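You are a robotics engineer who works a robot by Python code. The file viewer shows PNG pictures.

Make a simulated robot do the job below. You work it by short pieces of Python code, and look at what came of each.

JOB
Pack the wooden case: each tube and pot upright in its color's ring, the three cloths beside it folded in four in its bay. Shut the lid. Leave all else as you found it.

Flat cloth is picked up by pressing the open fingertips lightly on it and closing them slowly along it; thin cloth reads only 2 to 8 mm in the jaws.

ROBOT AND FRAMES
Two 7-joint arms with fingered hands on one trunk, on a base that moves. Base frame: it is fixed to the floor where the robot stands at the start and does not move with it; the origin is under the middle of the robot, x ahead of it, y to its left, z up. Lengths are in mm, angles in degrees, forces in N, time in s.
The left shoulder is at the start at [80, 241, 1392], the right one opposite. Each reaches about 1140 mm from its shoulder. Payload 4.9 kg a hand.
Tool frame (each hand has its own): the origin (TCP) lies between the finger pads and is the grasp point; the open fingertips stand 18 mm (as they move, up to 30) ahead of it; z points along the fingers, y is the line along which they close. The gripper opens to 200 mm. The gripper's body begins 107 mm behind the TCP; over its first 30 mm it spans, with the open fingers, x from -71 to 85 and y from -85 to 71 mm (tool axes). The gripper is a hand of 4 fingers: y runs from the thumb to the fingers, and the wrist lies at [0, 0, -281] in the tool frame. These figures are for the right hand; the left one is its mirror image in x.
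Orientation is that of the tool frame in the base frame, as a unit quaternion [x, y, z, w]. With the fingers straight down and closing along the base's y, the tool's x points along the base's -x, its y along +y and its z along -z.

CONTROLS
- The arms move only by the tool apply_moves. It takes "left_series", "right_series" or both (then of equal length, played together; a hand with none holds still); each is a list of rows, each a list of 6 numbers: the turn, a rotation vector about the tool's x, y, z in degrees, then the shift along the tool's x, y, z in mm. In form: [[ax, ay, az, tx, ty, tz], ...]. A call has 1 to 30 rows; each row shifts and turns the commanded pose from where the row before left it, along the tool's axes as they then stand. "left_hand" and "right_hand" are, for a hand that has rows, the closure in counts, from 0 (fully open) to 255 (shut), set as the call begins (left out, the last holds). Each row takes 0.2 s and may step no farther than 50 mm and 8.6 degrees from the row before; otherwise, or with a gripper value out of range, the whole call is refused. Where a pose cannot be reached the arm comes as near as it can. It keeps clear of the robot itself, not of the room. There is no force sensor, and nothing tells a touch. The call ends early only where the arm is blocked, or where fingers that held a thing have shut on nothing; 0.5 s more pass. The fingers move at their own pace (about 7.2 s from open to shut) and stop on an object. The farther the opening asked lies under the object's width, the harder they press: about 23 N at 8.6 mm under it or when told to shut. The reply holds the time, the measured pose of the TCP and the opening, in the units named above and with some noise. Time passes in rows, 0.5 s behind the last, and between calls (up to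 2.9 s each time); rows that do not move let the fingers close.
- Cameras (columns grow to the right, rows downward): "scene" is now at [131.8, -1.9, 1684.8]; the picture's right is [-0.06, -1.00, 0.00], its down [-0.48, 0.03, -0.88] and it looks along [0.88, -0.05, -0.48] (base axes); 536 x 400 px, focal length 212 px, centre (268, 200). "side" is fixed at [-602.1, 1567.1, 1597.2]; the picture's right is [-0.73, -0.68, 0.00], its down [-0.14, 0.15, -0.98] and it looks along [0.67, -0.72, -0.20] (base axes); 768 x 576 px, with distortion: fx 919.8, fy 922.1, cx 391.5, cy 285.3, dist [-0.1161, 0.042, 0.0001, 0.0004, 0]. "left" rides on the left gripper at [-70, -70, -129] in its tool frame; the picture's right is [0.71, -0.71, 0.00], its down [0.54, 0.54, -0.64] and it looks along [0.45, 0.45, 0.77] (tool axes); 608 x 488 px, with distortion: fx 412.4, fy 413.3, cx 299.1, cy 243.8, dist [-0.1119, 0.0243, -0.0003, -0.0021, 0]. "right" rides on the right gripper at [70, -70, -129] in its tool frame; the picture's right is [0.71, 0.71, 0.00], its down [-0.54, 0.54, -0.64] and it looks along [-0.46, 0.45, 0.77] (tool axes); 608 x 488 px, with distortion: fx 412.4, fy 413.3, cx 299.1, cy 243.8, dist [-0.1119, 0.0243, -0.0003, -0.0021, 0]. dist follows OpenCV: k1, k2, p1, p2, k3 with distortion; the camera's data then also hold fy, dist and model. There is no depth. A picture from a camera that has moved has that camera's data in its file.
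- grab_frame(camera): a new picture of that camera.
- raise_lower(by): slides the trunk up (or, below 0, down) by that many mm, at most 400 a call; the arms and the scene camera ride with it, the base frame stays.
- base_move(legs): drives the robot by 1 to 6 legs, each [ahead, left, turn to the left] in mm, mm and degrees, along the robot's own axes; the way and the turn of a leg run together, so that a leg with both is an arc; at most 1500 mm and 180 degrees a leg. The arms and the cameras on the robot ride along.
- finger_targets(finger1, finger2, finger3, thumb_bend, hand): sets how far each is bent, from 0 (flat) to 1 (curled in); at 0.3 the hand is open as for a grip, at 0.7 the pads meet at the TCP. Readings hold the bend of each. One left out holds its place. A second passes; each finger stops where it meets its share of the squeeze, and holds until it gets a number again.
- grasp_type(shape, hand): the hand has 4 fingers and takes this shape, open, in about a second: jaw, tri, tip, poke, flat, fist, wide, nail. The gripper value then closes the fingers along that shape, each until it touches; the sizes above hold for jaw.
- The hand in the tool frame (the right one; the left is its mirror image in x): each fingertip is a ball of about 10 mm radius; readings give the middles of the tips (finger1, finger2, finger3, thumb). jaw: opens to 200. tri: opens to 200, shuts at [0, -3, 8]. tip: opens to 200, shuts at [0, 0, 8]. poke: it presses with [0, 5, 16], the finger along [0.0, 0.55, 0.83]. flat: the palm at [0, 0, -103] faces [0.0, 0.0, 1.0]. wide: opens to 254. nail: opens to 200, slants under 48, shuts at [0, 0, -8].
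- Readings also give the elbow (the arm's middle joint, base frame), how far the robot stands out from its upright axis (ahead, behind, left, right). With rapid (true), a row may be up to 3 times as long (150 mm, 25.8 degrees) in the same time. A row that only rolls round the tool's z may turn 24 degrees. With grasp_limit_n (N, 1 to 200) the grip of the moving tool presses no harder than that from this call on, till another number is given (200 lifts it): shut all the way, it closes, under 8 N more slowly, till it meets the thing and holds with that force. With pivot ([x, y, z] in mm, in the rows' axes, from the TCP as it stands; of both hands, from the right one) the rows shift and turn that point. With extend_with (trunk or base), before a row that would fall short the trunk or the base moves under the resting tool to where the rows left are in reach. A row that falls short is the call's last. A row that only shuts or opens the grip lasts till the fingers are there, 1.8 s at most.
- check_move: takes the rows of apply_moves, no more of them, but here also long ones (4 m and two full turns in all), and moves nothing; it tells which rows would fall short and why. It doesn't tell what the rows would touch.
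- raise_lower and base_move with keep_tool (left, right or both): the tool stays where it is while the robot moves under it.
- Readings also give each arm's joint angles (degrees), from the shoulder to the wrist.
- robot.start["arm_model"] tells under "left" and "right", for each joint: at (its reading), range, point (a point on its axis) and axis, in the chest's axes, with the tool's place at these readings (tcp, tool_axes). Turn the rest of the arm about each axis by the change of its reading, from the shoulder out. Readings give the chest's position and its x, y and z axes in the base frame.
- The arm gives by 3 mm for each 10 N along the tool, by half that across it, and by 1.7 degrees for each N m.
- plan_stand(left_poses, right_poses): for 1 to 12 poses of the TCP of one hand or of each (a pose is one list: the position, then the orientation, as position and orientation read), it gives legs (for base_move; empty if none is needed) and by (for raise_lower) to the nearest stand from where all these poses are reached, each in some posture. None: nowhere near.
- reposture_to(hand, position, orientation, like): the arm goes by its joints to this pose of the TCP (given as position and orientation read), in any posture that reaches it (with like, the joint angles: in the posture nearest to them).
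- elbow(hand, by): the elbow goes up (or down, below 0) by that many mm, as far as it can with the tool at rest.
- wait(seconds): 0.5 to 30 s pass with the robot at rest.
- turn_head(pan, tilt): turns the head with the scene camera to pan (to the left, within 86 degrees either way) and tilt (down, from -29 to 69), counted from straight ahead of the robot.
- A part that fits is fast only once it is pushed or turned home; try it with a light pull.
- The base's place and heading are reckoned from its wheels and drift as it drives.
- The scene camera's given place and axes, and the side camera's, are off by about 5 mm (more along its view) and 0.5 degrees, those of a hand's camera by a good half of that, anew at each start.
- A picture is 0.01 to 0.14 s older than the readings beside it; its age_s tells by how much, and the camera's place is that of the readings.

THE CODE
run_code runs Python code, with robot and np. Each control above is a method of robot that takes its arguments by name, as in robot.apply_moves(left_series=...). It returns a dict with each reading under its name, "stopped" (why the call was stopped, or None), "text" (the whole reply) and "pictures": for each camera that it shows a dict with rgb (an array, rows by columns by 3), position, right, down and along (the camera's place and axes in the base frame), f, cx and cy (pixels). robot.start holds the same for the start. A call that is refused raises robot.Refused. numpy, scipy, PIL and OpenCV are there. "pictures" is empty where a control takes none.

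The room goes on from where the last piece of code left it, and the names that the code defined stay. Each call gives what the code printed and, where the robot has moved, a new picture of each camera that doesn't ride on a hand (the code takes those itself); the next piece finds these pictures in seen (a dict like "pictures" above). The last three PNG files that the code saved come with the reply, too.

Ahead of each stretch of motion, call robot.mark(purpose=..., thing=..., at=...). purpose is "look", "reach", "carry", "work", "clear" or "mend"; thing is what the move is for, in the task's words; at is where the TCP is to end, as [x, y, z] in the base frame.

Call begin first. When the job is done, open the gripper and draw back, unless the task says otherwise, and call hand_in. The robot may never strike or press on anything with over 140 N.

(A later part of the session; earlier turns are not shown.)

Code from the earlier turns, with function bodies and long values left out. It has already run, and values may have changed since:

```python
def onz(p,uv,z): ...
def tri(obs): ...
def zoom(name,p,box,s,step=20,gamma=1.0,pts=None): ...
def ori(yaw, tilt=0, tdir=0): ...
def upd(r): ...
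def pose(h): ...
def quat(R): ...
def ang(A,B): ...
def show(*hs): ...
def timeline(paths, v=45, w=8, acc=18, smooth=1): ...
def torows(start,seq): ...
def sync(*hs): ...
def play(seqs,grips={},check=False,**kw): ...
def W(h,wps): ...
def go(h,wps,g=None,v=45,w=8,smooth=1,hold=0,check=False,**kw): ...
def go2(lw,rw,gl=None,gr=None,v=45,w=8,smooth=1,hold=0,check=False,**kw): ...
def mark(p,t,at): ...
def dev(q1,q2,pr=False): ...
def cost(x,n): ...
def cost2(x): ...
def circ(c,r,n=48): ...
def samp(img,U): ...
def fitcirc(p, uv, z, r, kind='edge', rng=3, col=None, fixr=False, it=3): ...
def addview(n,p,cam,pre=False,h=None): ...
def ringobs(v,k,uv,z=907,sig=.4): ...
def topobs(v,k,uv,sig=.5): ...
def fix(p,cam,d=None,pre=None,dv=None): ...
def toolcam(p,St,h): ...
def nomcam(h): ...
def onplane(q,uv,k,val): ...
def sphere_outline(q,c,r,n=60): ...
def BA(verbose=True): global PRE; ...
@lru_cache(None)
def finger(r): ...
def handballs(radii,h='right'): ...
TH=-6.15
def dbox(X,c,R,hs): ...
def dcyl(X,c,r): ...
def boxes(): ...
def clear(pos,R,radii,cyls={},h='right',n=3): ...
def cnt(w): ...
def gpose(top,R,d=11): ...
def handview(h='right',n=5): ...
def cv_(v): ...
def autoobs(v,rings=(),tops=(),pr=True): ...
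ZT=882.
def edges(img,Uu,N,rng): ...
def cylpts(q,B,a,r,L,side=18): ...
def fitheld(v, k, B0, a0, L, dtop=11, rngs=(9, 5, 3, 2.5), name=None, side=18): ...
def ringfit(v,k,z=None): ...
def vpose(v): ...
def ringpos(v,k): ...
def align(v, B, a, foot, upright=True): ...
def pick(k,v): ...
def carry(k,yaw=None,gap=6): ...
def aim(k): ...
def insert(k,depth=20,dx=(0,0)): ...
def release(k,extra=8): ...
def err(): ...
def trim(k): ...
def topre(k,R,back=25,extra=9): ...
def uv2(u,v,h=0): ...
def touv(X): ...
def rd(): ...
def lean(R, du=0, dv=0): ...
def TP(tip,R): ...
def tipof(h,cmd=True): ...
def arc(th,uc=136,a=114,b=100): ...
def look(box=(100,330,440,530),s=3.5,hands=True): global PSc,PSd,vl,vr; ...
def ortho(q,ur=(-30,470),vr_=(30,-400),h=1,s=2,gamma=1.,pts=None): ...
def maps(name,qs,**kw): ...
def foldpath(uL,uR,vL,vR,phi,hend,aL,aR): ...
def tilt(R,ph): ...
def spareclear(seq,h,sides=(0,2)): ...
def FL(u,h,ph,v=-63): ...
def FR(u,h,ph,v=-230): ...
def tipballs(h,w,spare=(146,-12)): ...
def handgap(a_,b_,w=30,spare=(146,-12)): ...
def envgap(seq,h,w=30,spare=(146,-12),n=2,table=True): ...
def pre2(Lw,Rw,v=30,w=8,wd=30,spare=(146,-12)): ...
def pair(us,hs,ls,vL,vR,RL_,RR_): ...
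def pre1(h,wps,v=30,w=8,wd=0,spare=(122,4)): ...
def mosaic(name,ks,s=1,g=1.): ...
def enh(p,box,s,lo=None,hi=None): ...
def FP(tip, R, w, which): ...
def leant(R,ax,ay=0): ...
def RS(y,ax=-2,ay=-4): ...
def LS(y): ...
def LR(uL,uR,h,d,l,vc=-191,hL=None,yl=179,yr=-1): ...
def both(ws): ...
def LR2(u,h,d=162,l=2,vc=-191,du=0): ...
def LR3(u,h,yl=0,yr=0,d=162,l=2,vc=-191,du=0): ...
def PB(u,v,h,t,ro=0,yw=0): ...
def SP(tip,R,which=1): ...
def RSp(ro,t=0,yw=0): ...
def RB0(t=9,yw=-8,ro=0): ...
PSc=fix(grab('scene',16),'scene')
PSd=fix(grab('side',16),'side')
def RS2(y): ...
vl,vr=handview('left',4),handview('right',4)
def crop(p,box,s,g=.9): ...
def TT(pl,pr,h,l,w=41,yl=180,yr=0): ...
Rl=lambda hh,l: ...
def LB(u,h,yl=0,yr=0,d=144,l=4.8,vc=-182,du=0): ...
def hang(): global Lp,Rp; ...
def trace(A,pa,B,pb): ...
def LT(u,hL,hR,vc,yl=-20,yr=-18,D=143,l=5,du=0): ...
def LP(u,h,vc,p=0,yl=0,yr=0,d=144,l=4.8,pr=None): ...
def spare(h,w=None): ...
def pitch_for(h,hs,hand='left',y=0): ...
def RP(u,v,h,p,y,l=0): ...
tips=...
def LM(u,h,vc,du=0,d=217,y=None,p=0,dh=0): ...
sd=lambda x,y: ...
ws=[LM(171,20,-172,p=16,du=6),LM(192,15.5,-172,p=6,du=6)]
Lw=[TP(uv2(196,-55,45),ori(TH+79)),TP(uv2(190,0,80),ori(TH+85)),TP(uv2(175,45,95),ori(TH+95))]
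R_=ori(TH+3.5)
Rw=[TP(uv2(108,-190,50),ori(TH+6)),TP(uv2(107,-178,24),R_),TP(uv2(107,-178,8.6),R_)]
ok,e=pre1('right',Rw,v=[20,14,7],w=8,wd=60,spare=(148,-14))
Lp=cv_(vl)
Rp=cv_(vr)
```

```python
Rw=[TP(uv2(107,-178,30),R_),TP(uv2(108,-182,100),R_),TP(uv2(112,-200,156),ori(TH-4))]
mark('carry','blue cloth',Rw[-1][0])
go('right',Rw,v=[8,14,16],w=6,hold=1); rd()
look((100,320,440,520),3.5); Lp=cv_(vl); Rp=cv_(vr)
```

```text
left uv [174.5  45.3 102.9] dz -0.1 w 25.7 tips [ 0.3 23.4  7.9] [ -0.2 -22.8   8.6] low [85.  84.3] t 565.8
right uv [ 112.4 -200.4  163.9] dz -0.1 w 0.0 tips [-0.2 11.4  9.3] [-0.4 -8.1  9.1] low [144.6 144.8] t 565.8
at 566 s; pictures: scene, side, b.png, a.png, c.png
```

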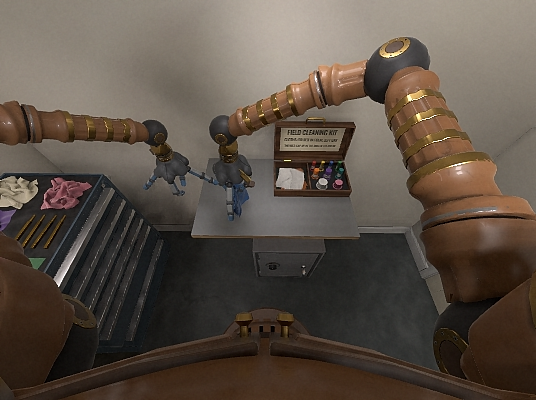

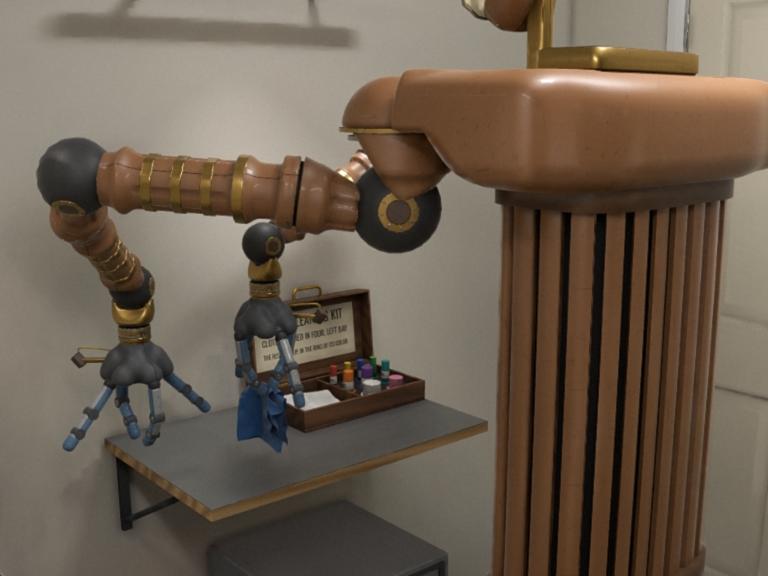

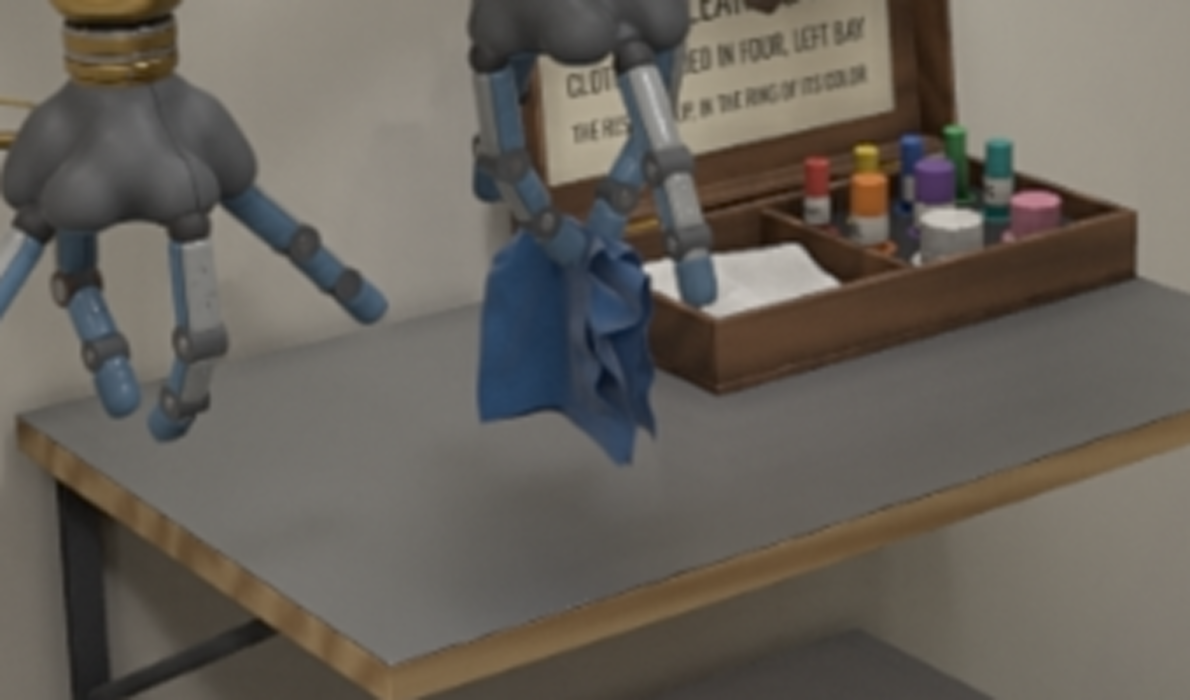

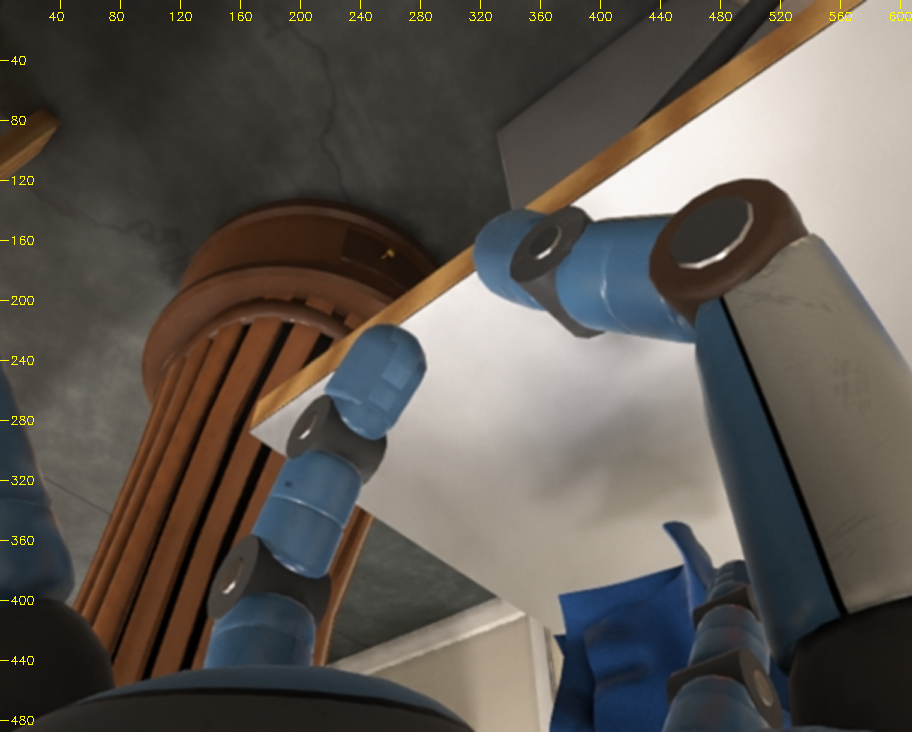

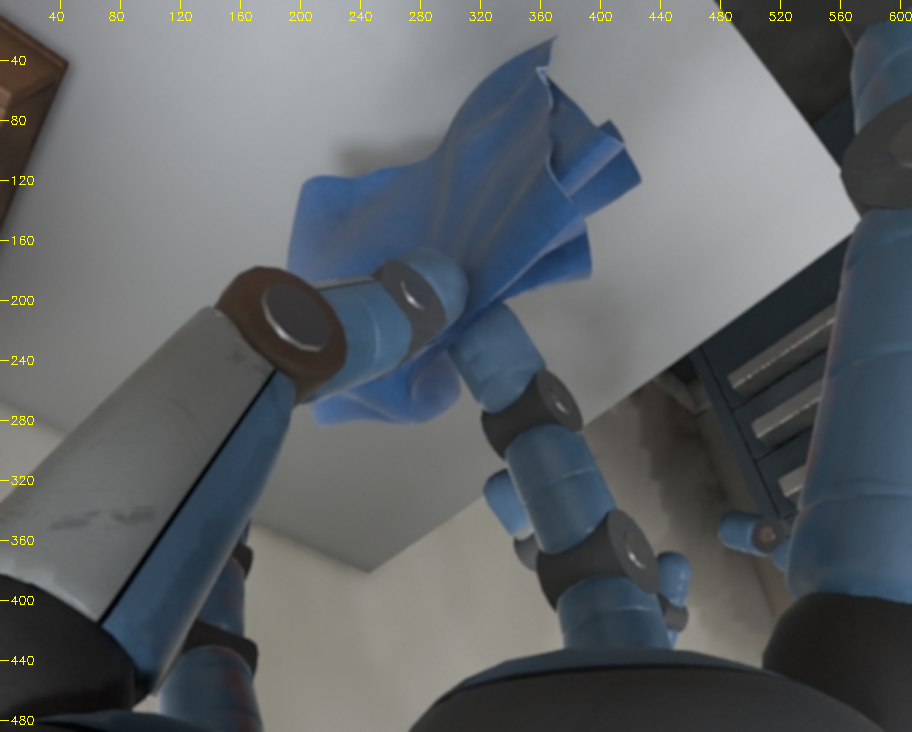

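```python
sd=lambda x,y: (100+x/3.5,320+y/3.5)
for n,ob in [('Lhalf foldside',[(Lp,(443,348)),(PSd,sd(480,420))]),('Lhalf free',[(Lp,(372,396)),(PSd,sd(630,463)),(Rp,(427,121))]),('Lhalf bend',[(Lp,(455,377)),(PSd,sd(558,405))]),('Rhalf free',[(Rp,(370,24)),(PSd,sd(654,436))])]:
    X,e=tri(ob); print(n,touv(X),e)
print('Rhalf foldside',touv(onz(Rp,(203,119),ZT+45)),'bend',touv(onz(Rp,(288,103),ZT+45)))
mosaic('a.png',['right155','right160','right168','right171','right173','right175'],1.1,1.2)
zoom('b.png',PSd,(225,370,305,465),10,10,.7)
zoom('c.png',PSc,(210,170,265,230),14,10,.7)
```

```text
Lhalf foldside [ 154.1 -150.8   46.6] [0.5, 0.5]
Lhalf free [  63.3 -165.1   53.1] [15.2, 24.6, 25.5]
Lhalf bend [ 143.3 -196.6   47. ] [1.3, 1.3]
Rhalf free [  51.7 -202.8   55. ] [0.9, 0.9]
Rhalf foldside [ 159.6 -240.1   45. ] bend [ 116.8 -205.8   45. ]
at 566 s; pictures: a.png, b.png, c.png
```

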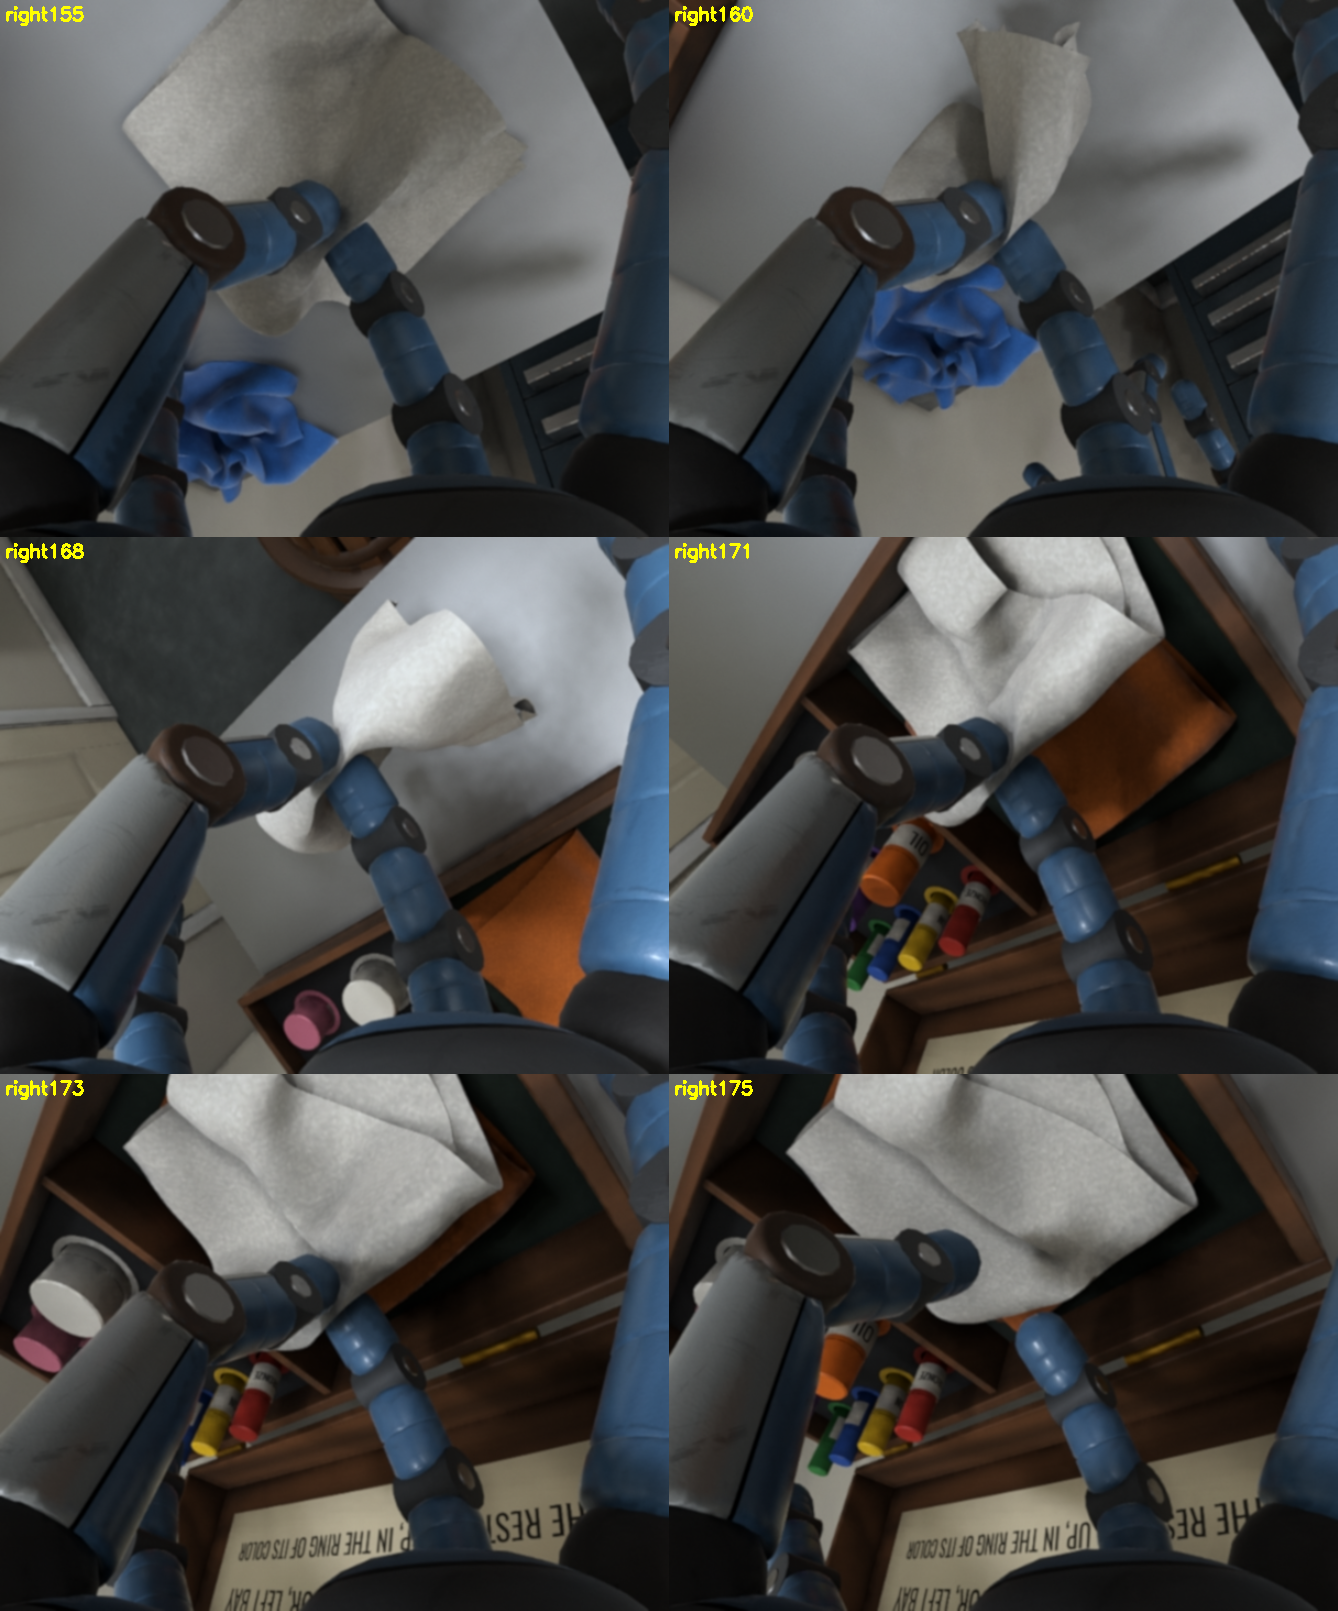

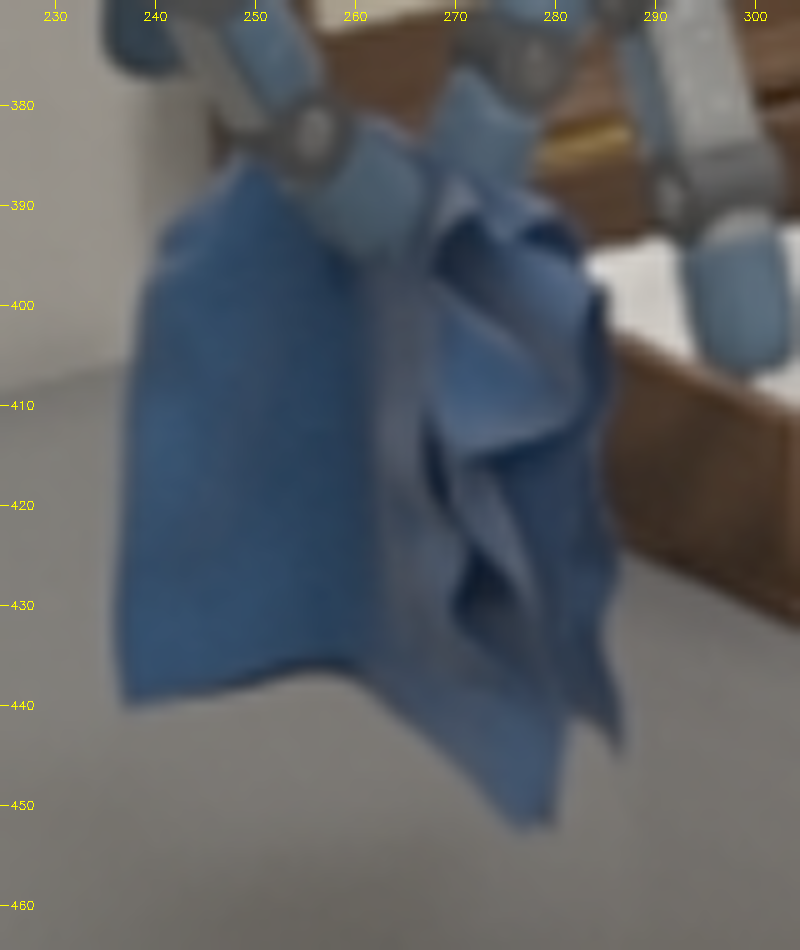

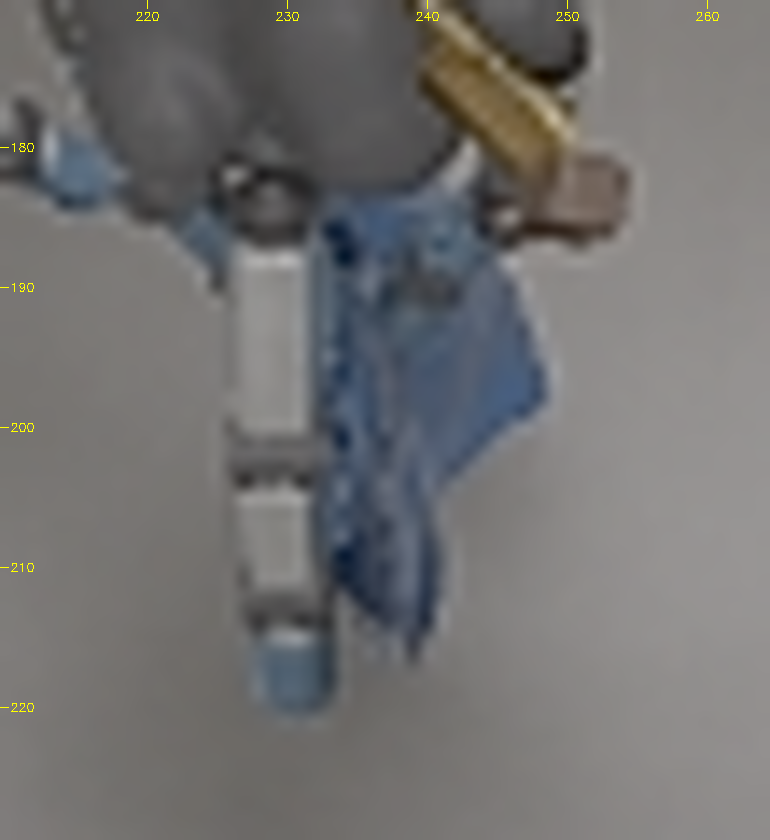

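```python
A=[TP(uv2(115,-280,162),ori(TH-40)),PB(120,-400,162,-12,0,5),PB(130,-455,148,-26,0,-12)]
B=[PB(142,-452,122,-32,0,-13),PB(178,-444,88,-31,0,-10),PB(210,-439,70,-29,2,-4),PB(250,-438,75,-24,8,0),PB(290,-440,78,-14,11,0)]
ok,e=pre1('right',A,v=22,w=7,wd=4,spare=(116,6))
print(envgap(timeline([[A[-1]]+B],12,5)[0],'right',4,(116,6),4))
if ok:
    mark('carry','blue cloth',uv2(324,-446,78))
    go('right',A,v=22,w=7,hold=1); rd()
    look((200,300,500,500),4); Lp=cv_(vl); Rp=cv_(vr)
    zoom('a.png',PSc,(260,150,330,230),11,10,.7)
```

```text
16 hands 118.3 [('front', 92.9), ('left', 92.9), ('div', 116.6)] ['every row is in reach']
[('front', 9.3), ('orange', 10.9), ('left', 17.6), ('white', 19.3)]
left uv [174.3  45.6 102.9] dz -0.1 w 25.7 tips [ 0.3 23.4  7.9] [ -0.2 -22.8   8.6] low [85.  84.3] t 570.0
right uv [ 132.6 -456.   156.2] dz 1.0 w 0.0 tips [ 1.6 11.7  9.2] [-0.8 -7.1  9.1] low [132.8 141.2] t 570.0
at 571 s; pictures: scene, side, b.png, c.png, a.png
```

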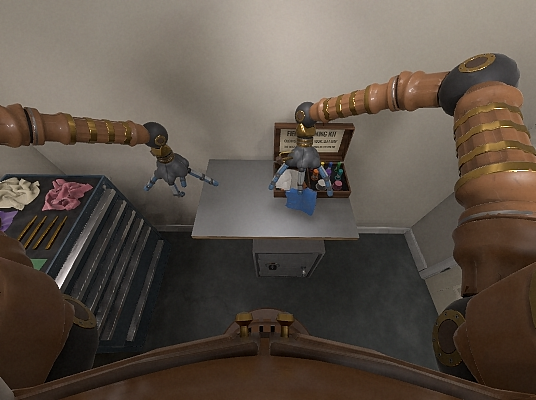

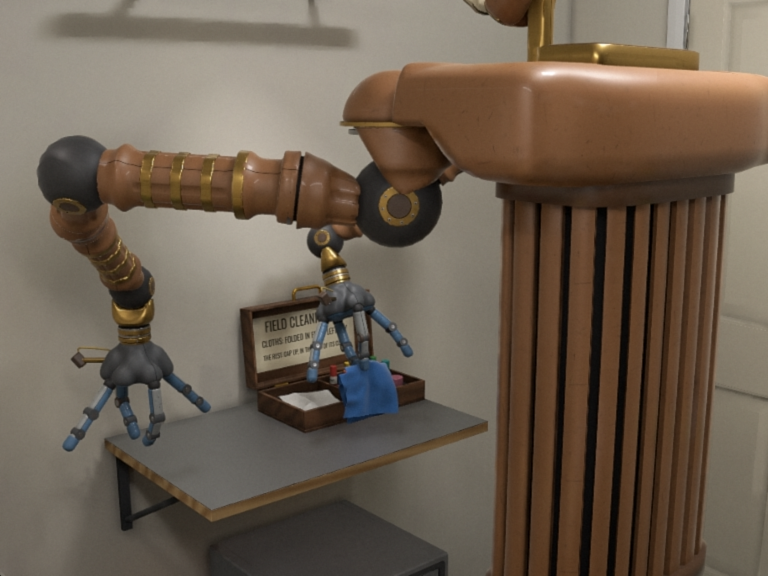

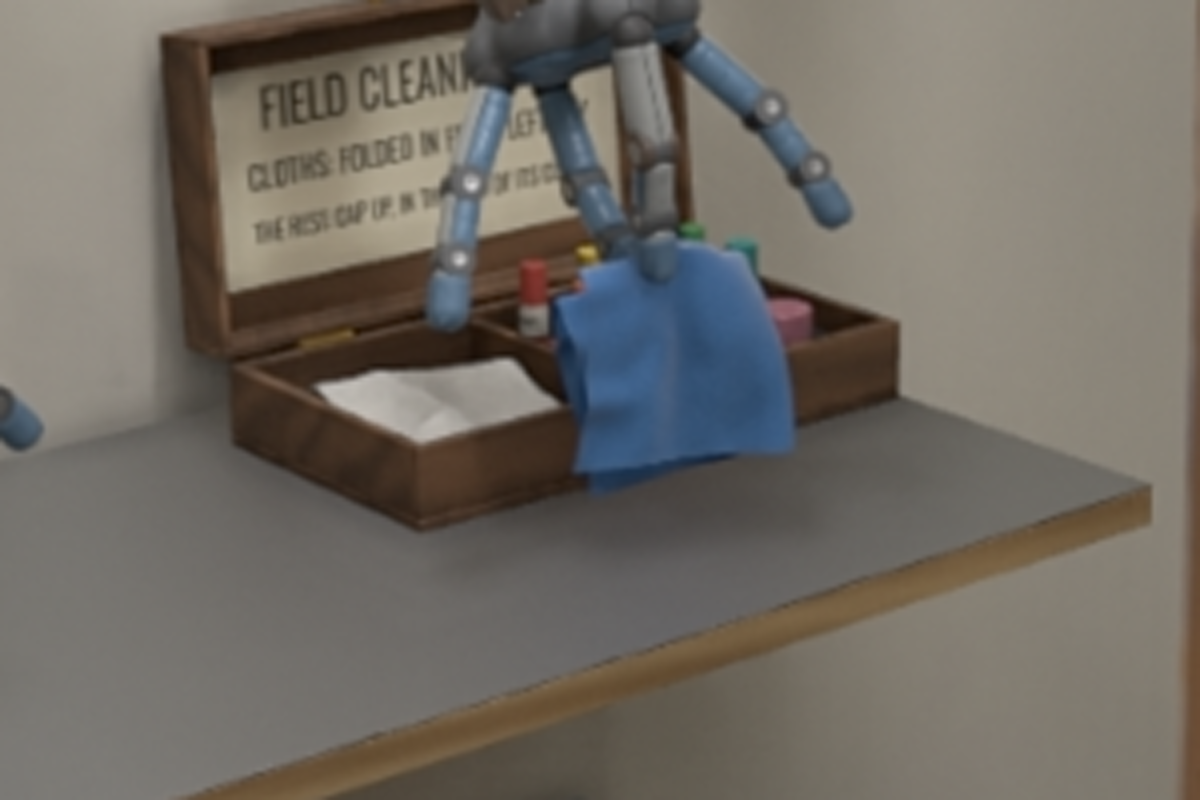

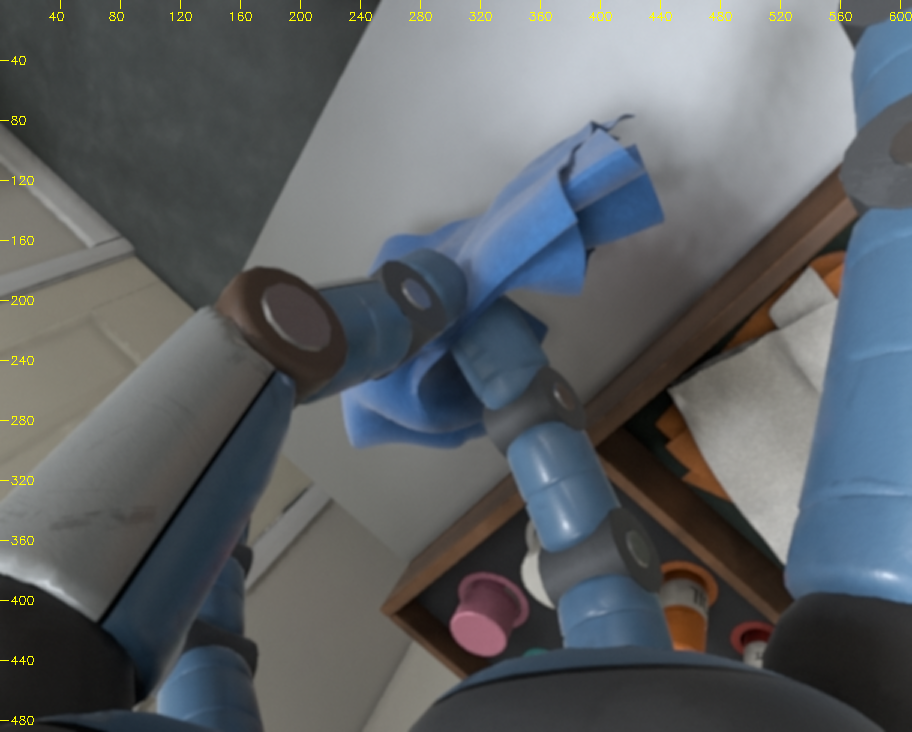

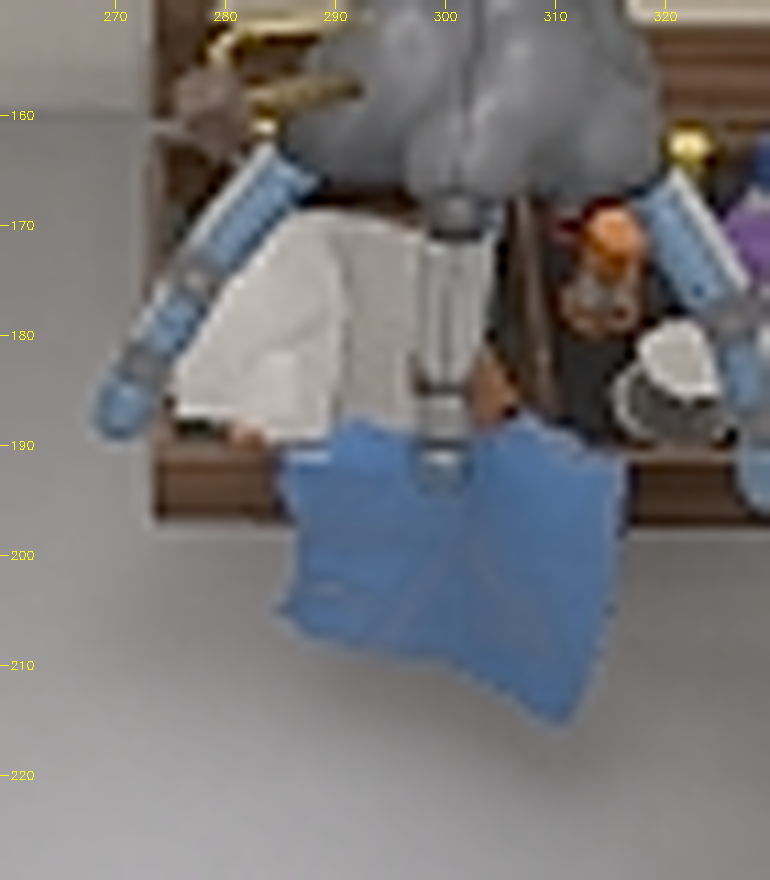

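```python
ok,e=pre1('right',B,v=12,w=5,wd=4,spare=(116,6))
if ok and e>8:
    go('right',B,v=12,w=5); rd()
    look((200,320,460,480),4.6); Lp=cv_(vl); Rp=cv_(vr)
    zoom('a.png',PSc,(260,150,330,215),13,10,.7)
```

```text
18 hands 234.4 [('front', 9.3), ('orange', 10.9), ('left', 17.6)] ['every row is in reach']
left uv [174.4  45.1 103. ] dz 0.0 w 25.7 tips [ 0.3 23.4  7.9] [ -0.2 -22.8   8.6] low [85.1 84.4] t 575.0
right uv [ 292.2 -439.8   86.2] dz 0.6 w 0.0 tips [ 1.6 11.7  9.2] [-0.8 -7.1  9.1] low [64.4 69.4] t 575.0
at 575 s; pictures: scene, side, b.png, c.png, a.png
```

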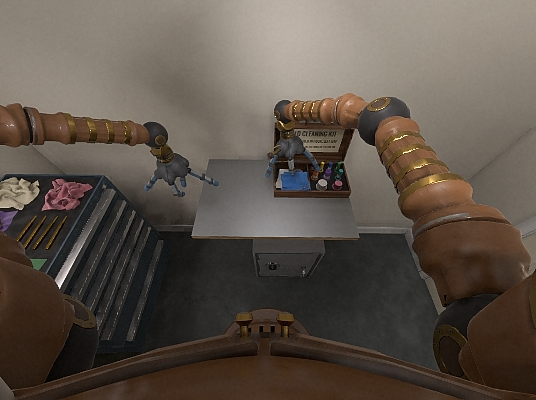

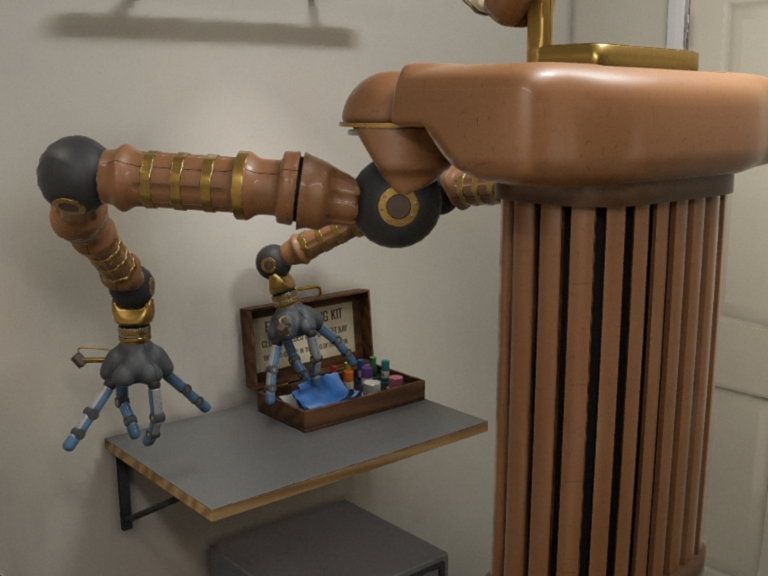

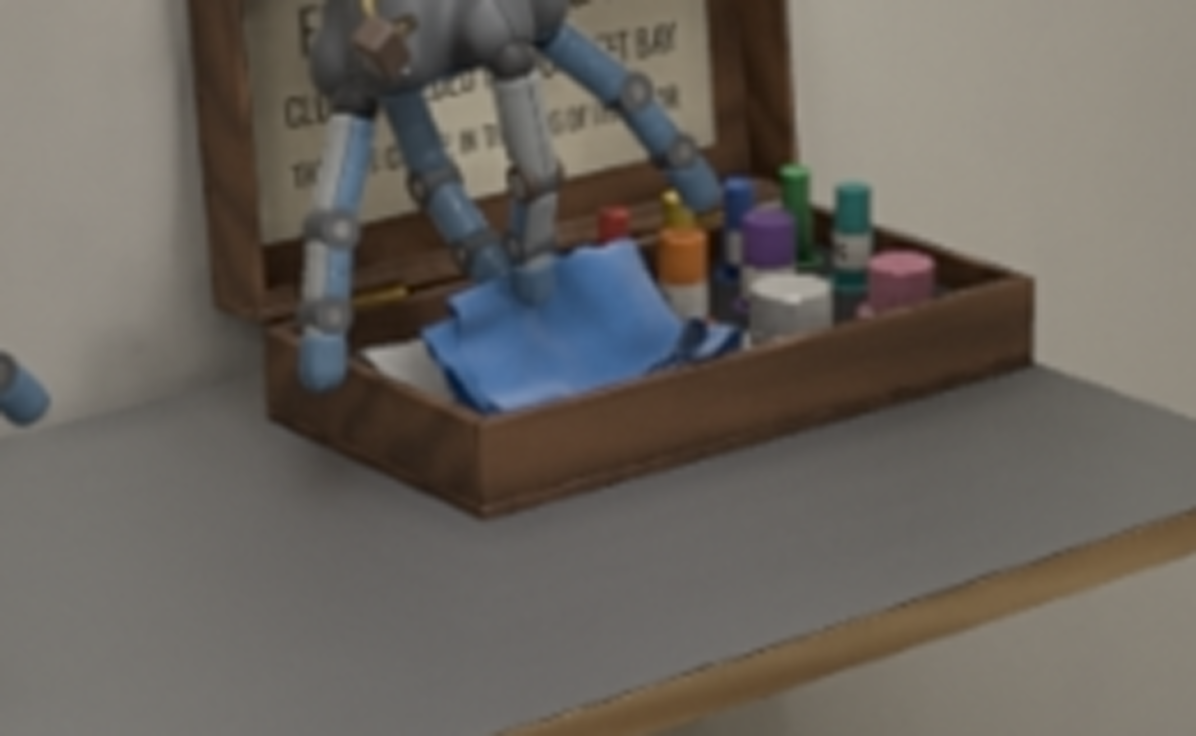

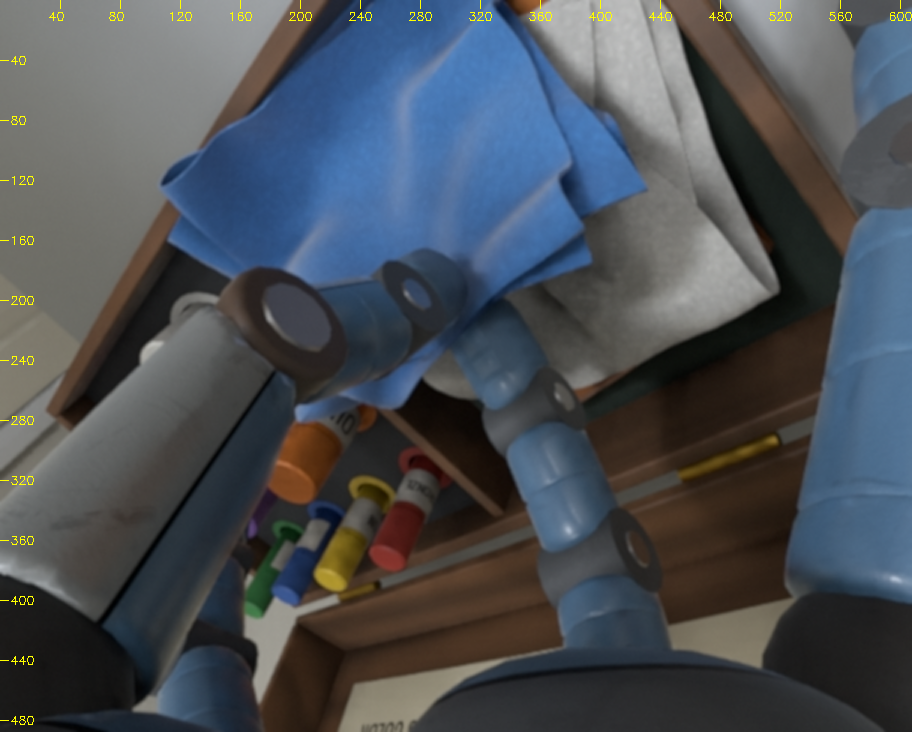

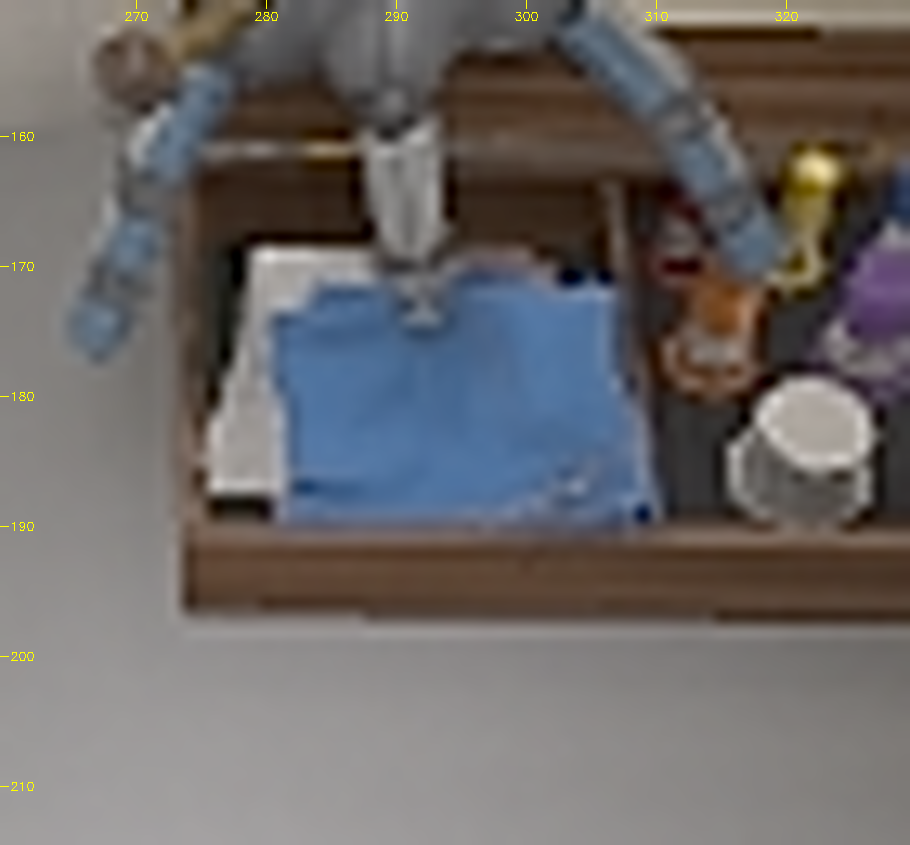

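```python
C=[PB(303,-421,74,-10,11),PB(324,-416,68,-3,11)]
ok,e=pre1('right',C,v=8,w=4,wd=4,spare=(116,6))
print(envgap([C[-1]],'right',26,(138,-7),4))
if ok and e>8:
    go('right',C,v=8,w=4); rd()
    look((200,320,460,480),4.6); Lp=cv_(vl); Rp=cv_(vr)
    zoom('a.png',PSc,(260,150,330,215),13,10,.7)
```

```text
7 hands 240.2 [('orange', 8.1), ('lidL', 14.8), ('lidtop', 18.8)] ['every row is in reach']
[('lidL', 14.8), ('orange', 18.2), ('lidtop', 18.8), ('lidbot', 24.7)]
left uv [174.4  45.3 102.9] dz -0.1 w 25.7 tips [ 0.3 23.4  7.9] [ -0.2 -22.8   8.6] low [85.  84.3] t 576.9
right uv [ 324.4 -415.9   76.3] dz 0.5 w 0.0 tips [ 1.6 11.7  9.2] [-0.8 -7.1  9.1] low [56.4 57.9] t 576.9
at 577 s; pictures: scene, side, b.png, c.png, a.png
```

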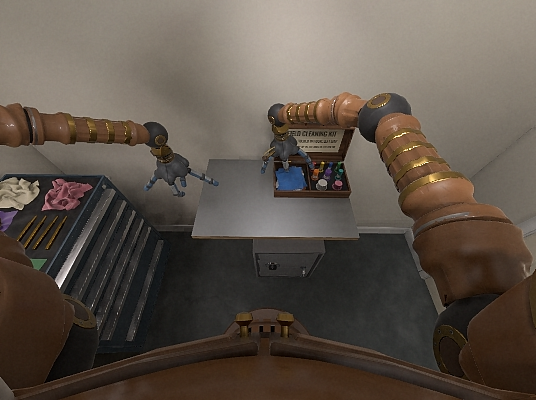

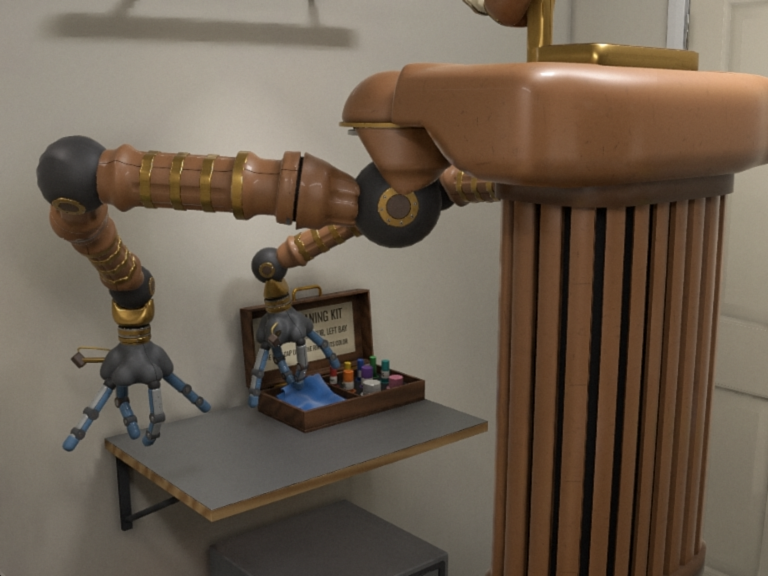

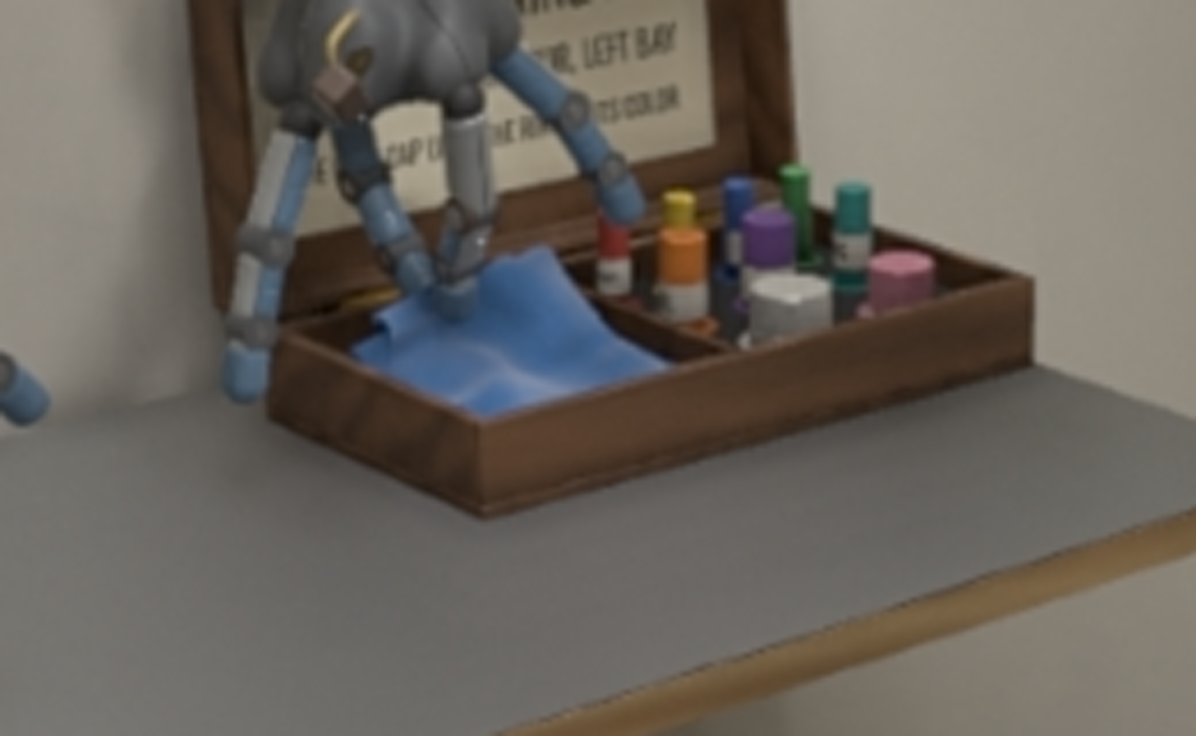

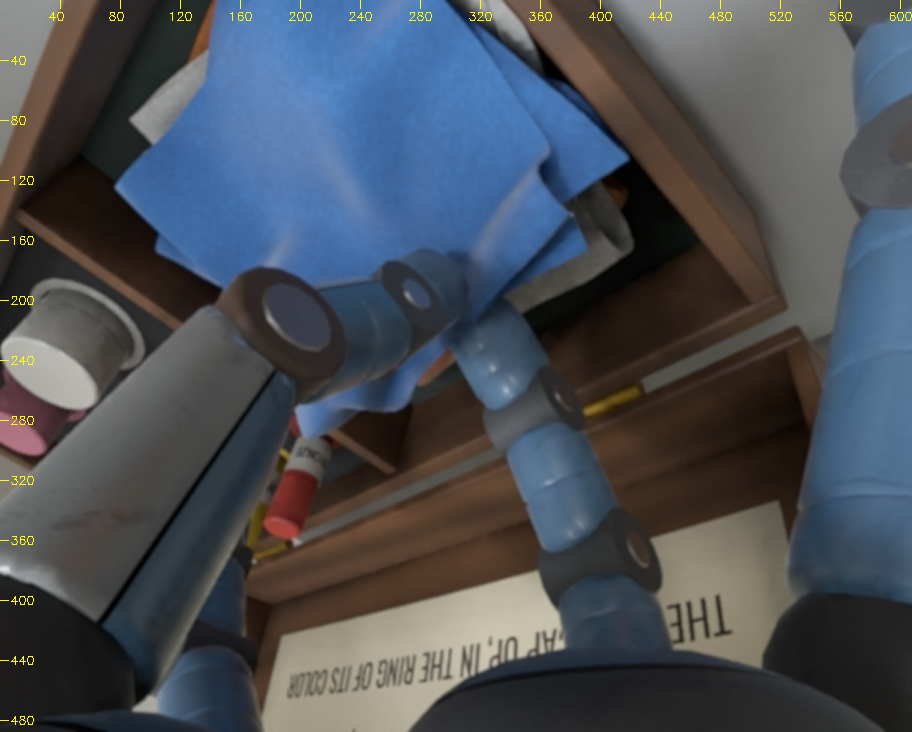

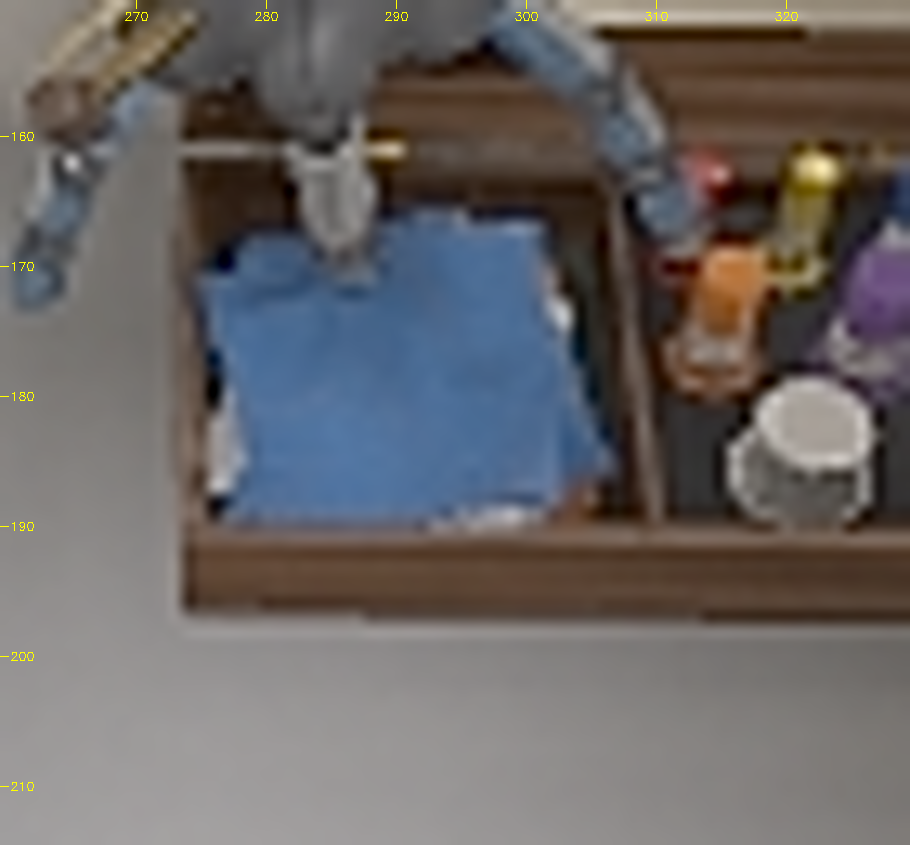

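```python
D=[PB(327,-424,68,-2,13)]
ok,e=pre1('right',D,v=5,w=3,wd=4,spare=(116,6))
print(envgap(D,'right',26,(138,-7),4))
if ok and e>8:
    go('right',D,v=5,w=3)
    mark('clear','blue cloth',uv2(300,-424,130))
    go('right',[PB(328,-424,68,-2,13)],g=cnt(26),v=1,hold=4); rd()
    look((200,320,460,480),4.6); Lp=cv_(vl); Rp=cv_(vr)
    zoom('a.png',PSc,(260,150,330,215),13,10,.7)
```

```text
3 hands 240.6 [('orange', 10.7), ('lidL', 14.8), ('red', 17.1)] ['every row is in reach']
[('lidL', 15.2), ('lidtop', 18.5), ('orange', 23.0), ('lidbot', 23.3)]
left uv [174.4  45.3 102.9] dz -0.1 w 25.7 tips [ 0.3 23.4  7.9] [ -0.2 -22.8   8.6] low [85.  84.3] t 579.8
right uv [ 328.1 -423.3   76.2] dz 0.4 w 27.0 tips [ 0.1 23.   7.9] [ -0.6 -22.7   8.5] low [57.6 58.9] t 579.8
at 580 s; pictures: scene, side, b.png, c.png, a.png
```

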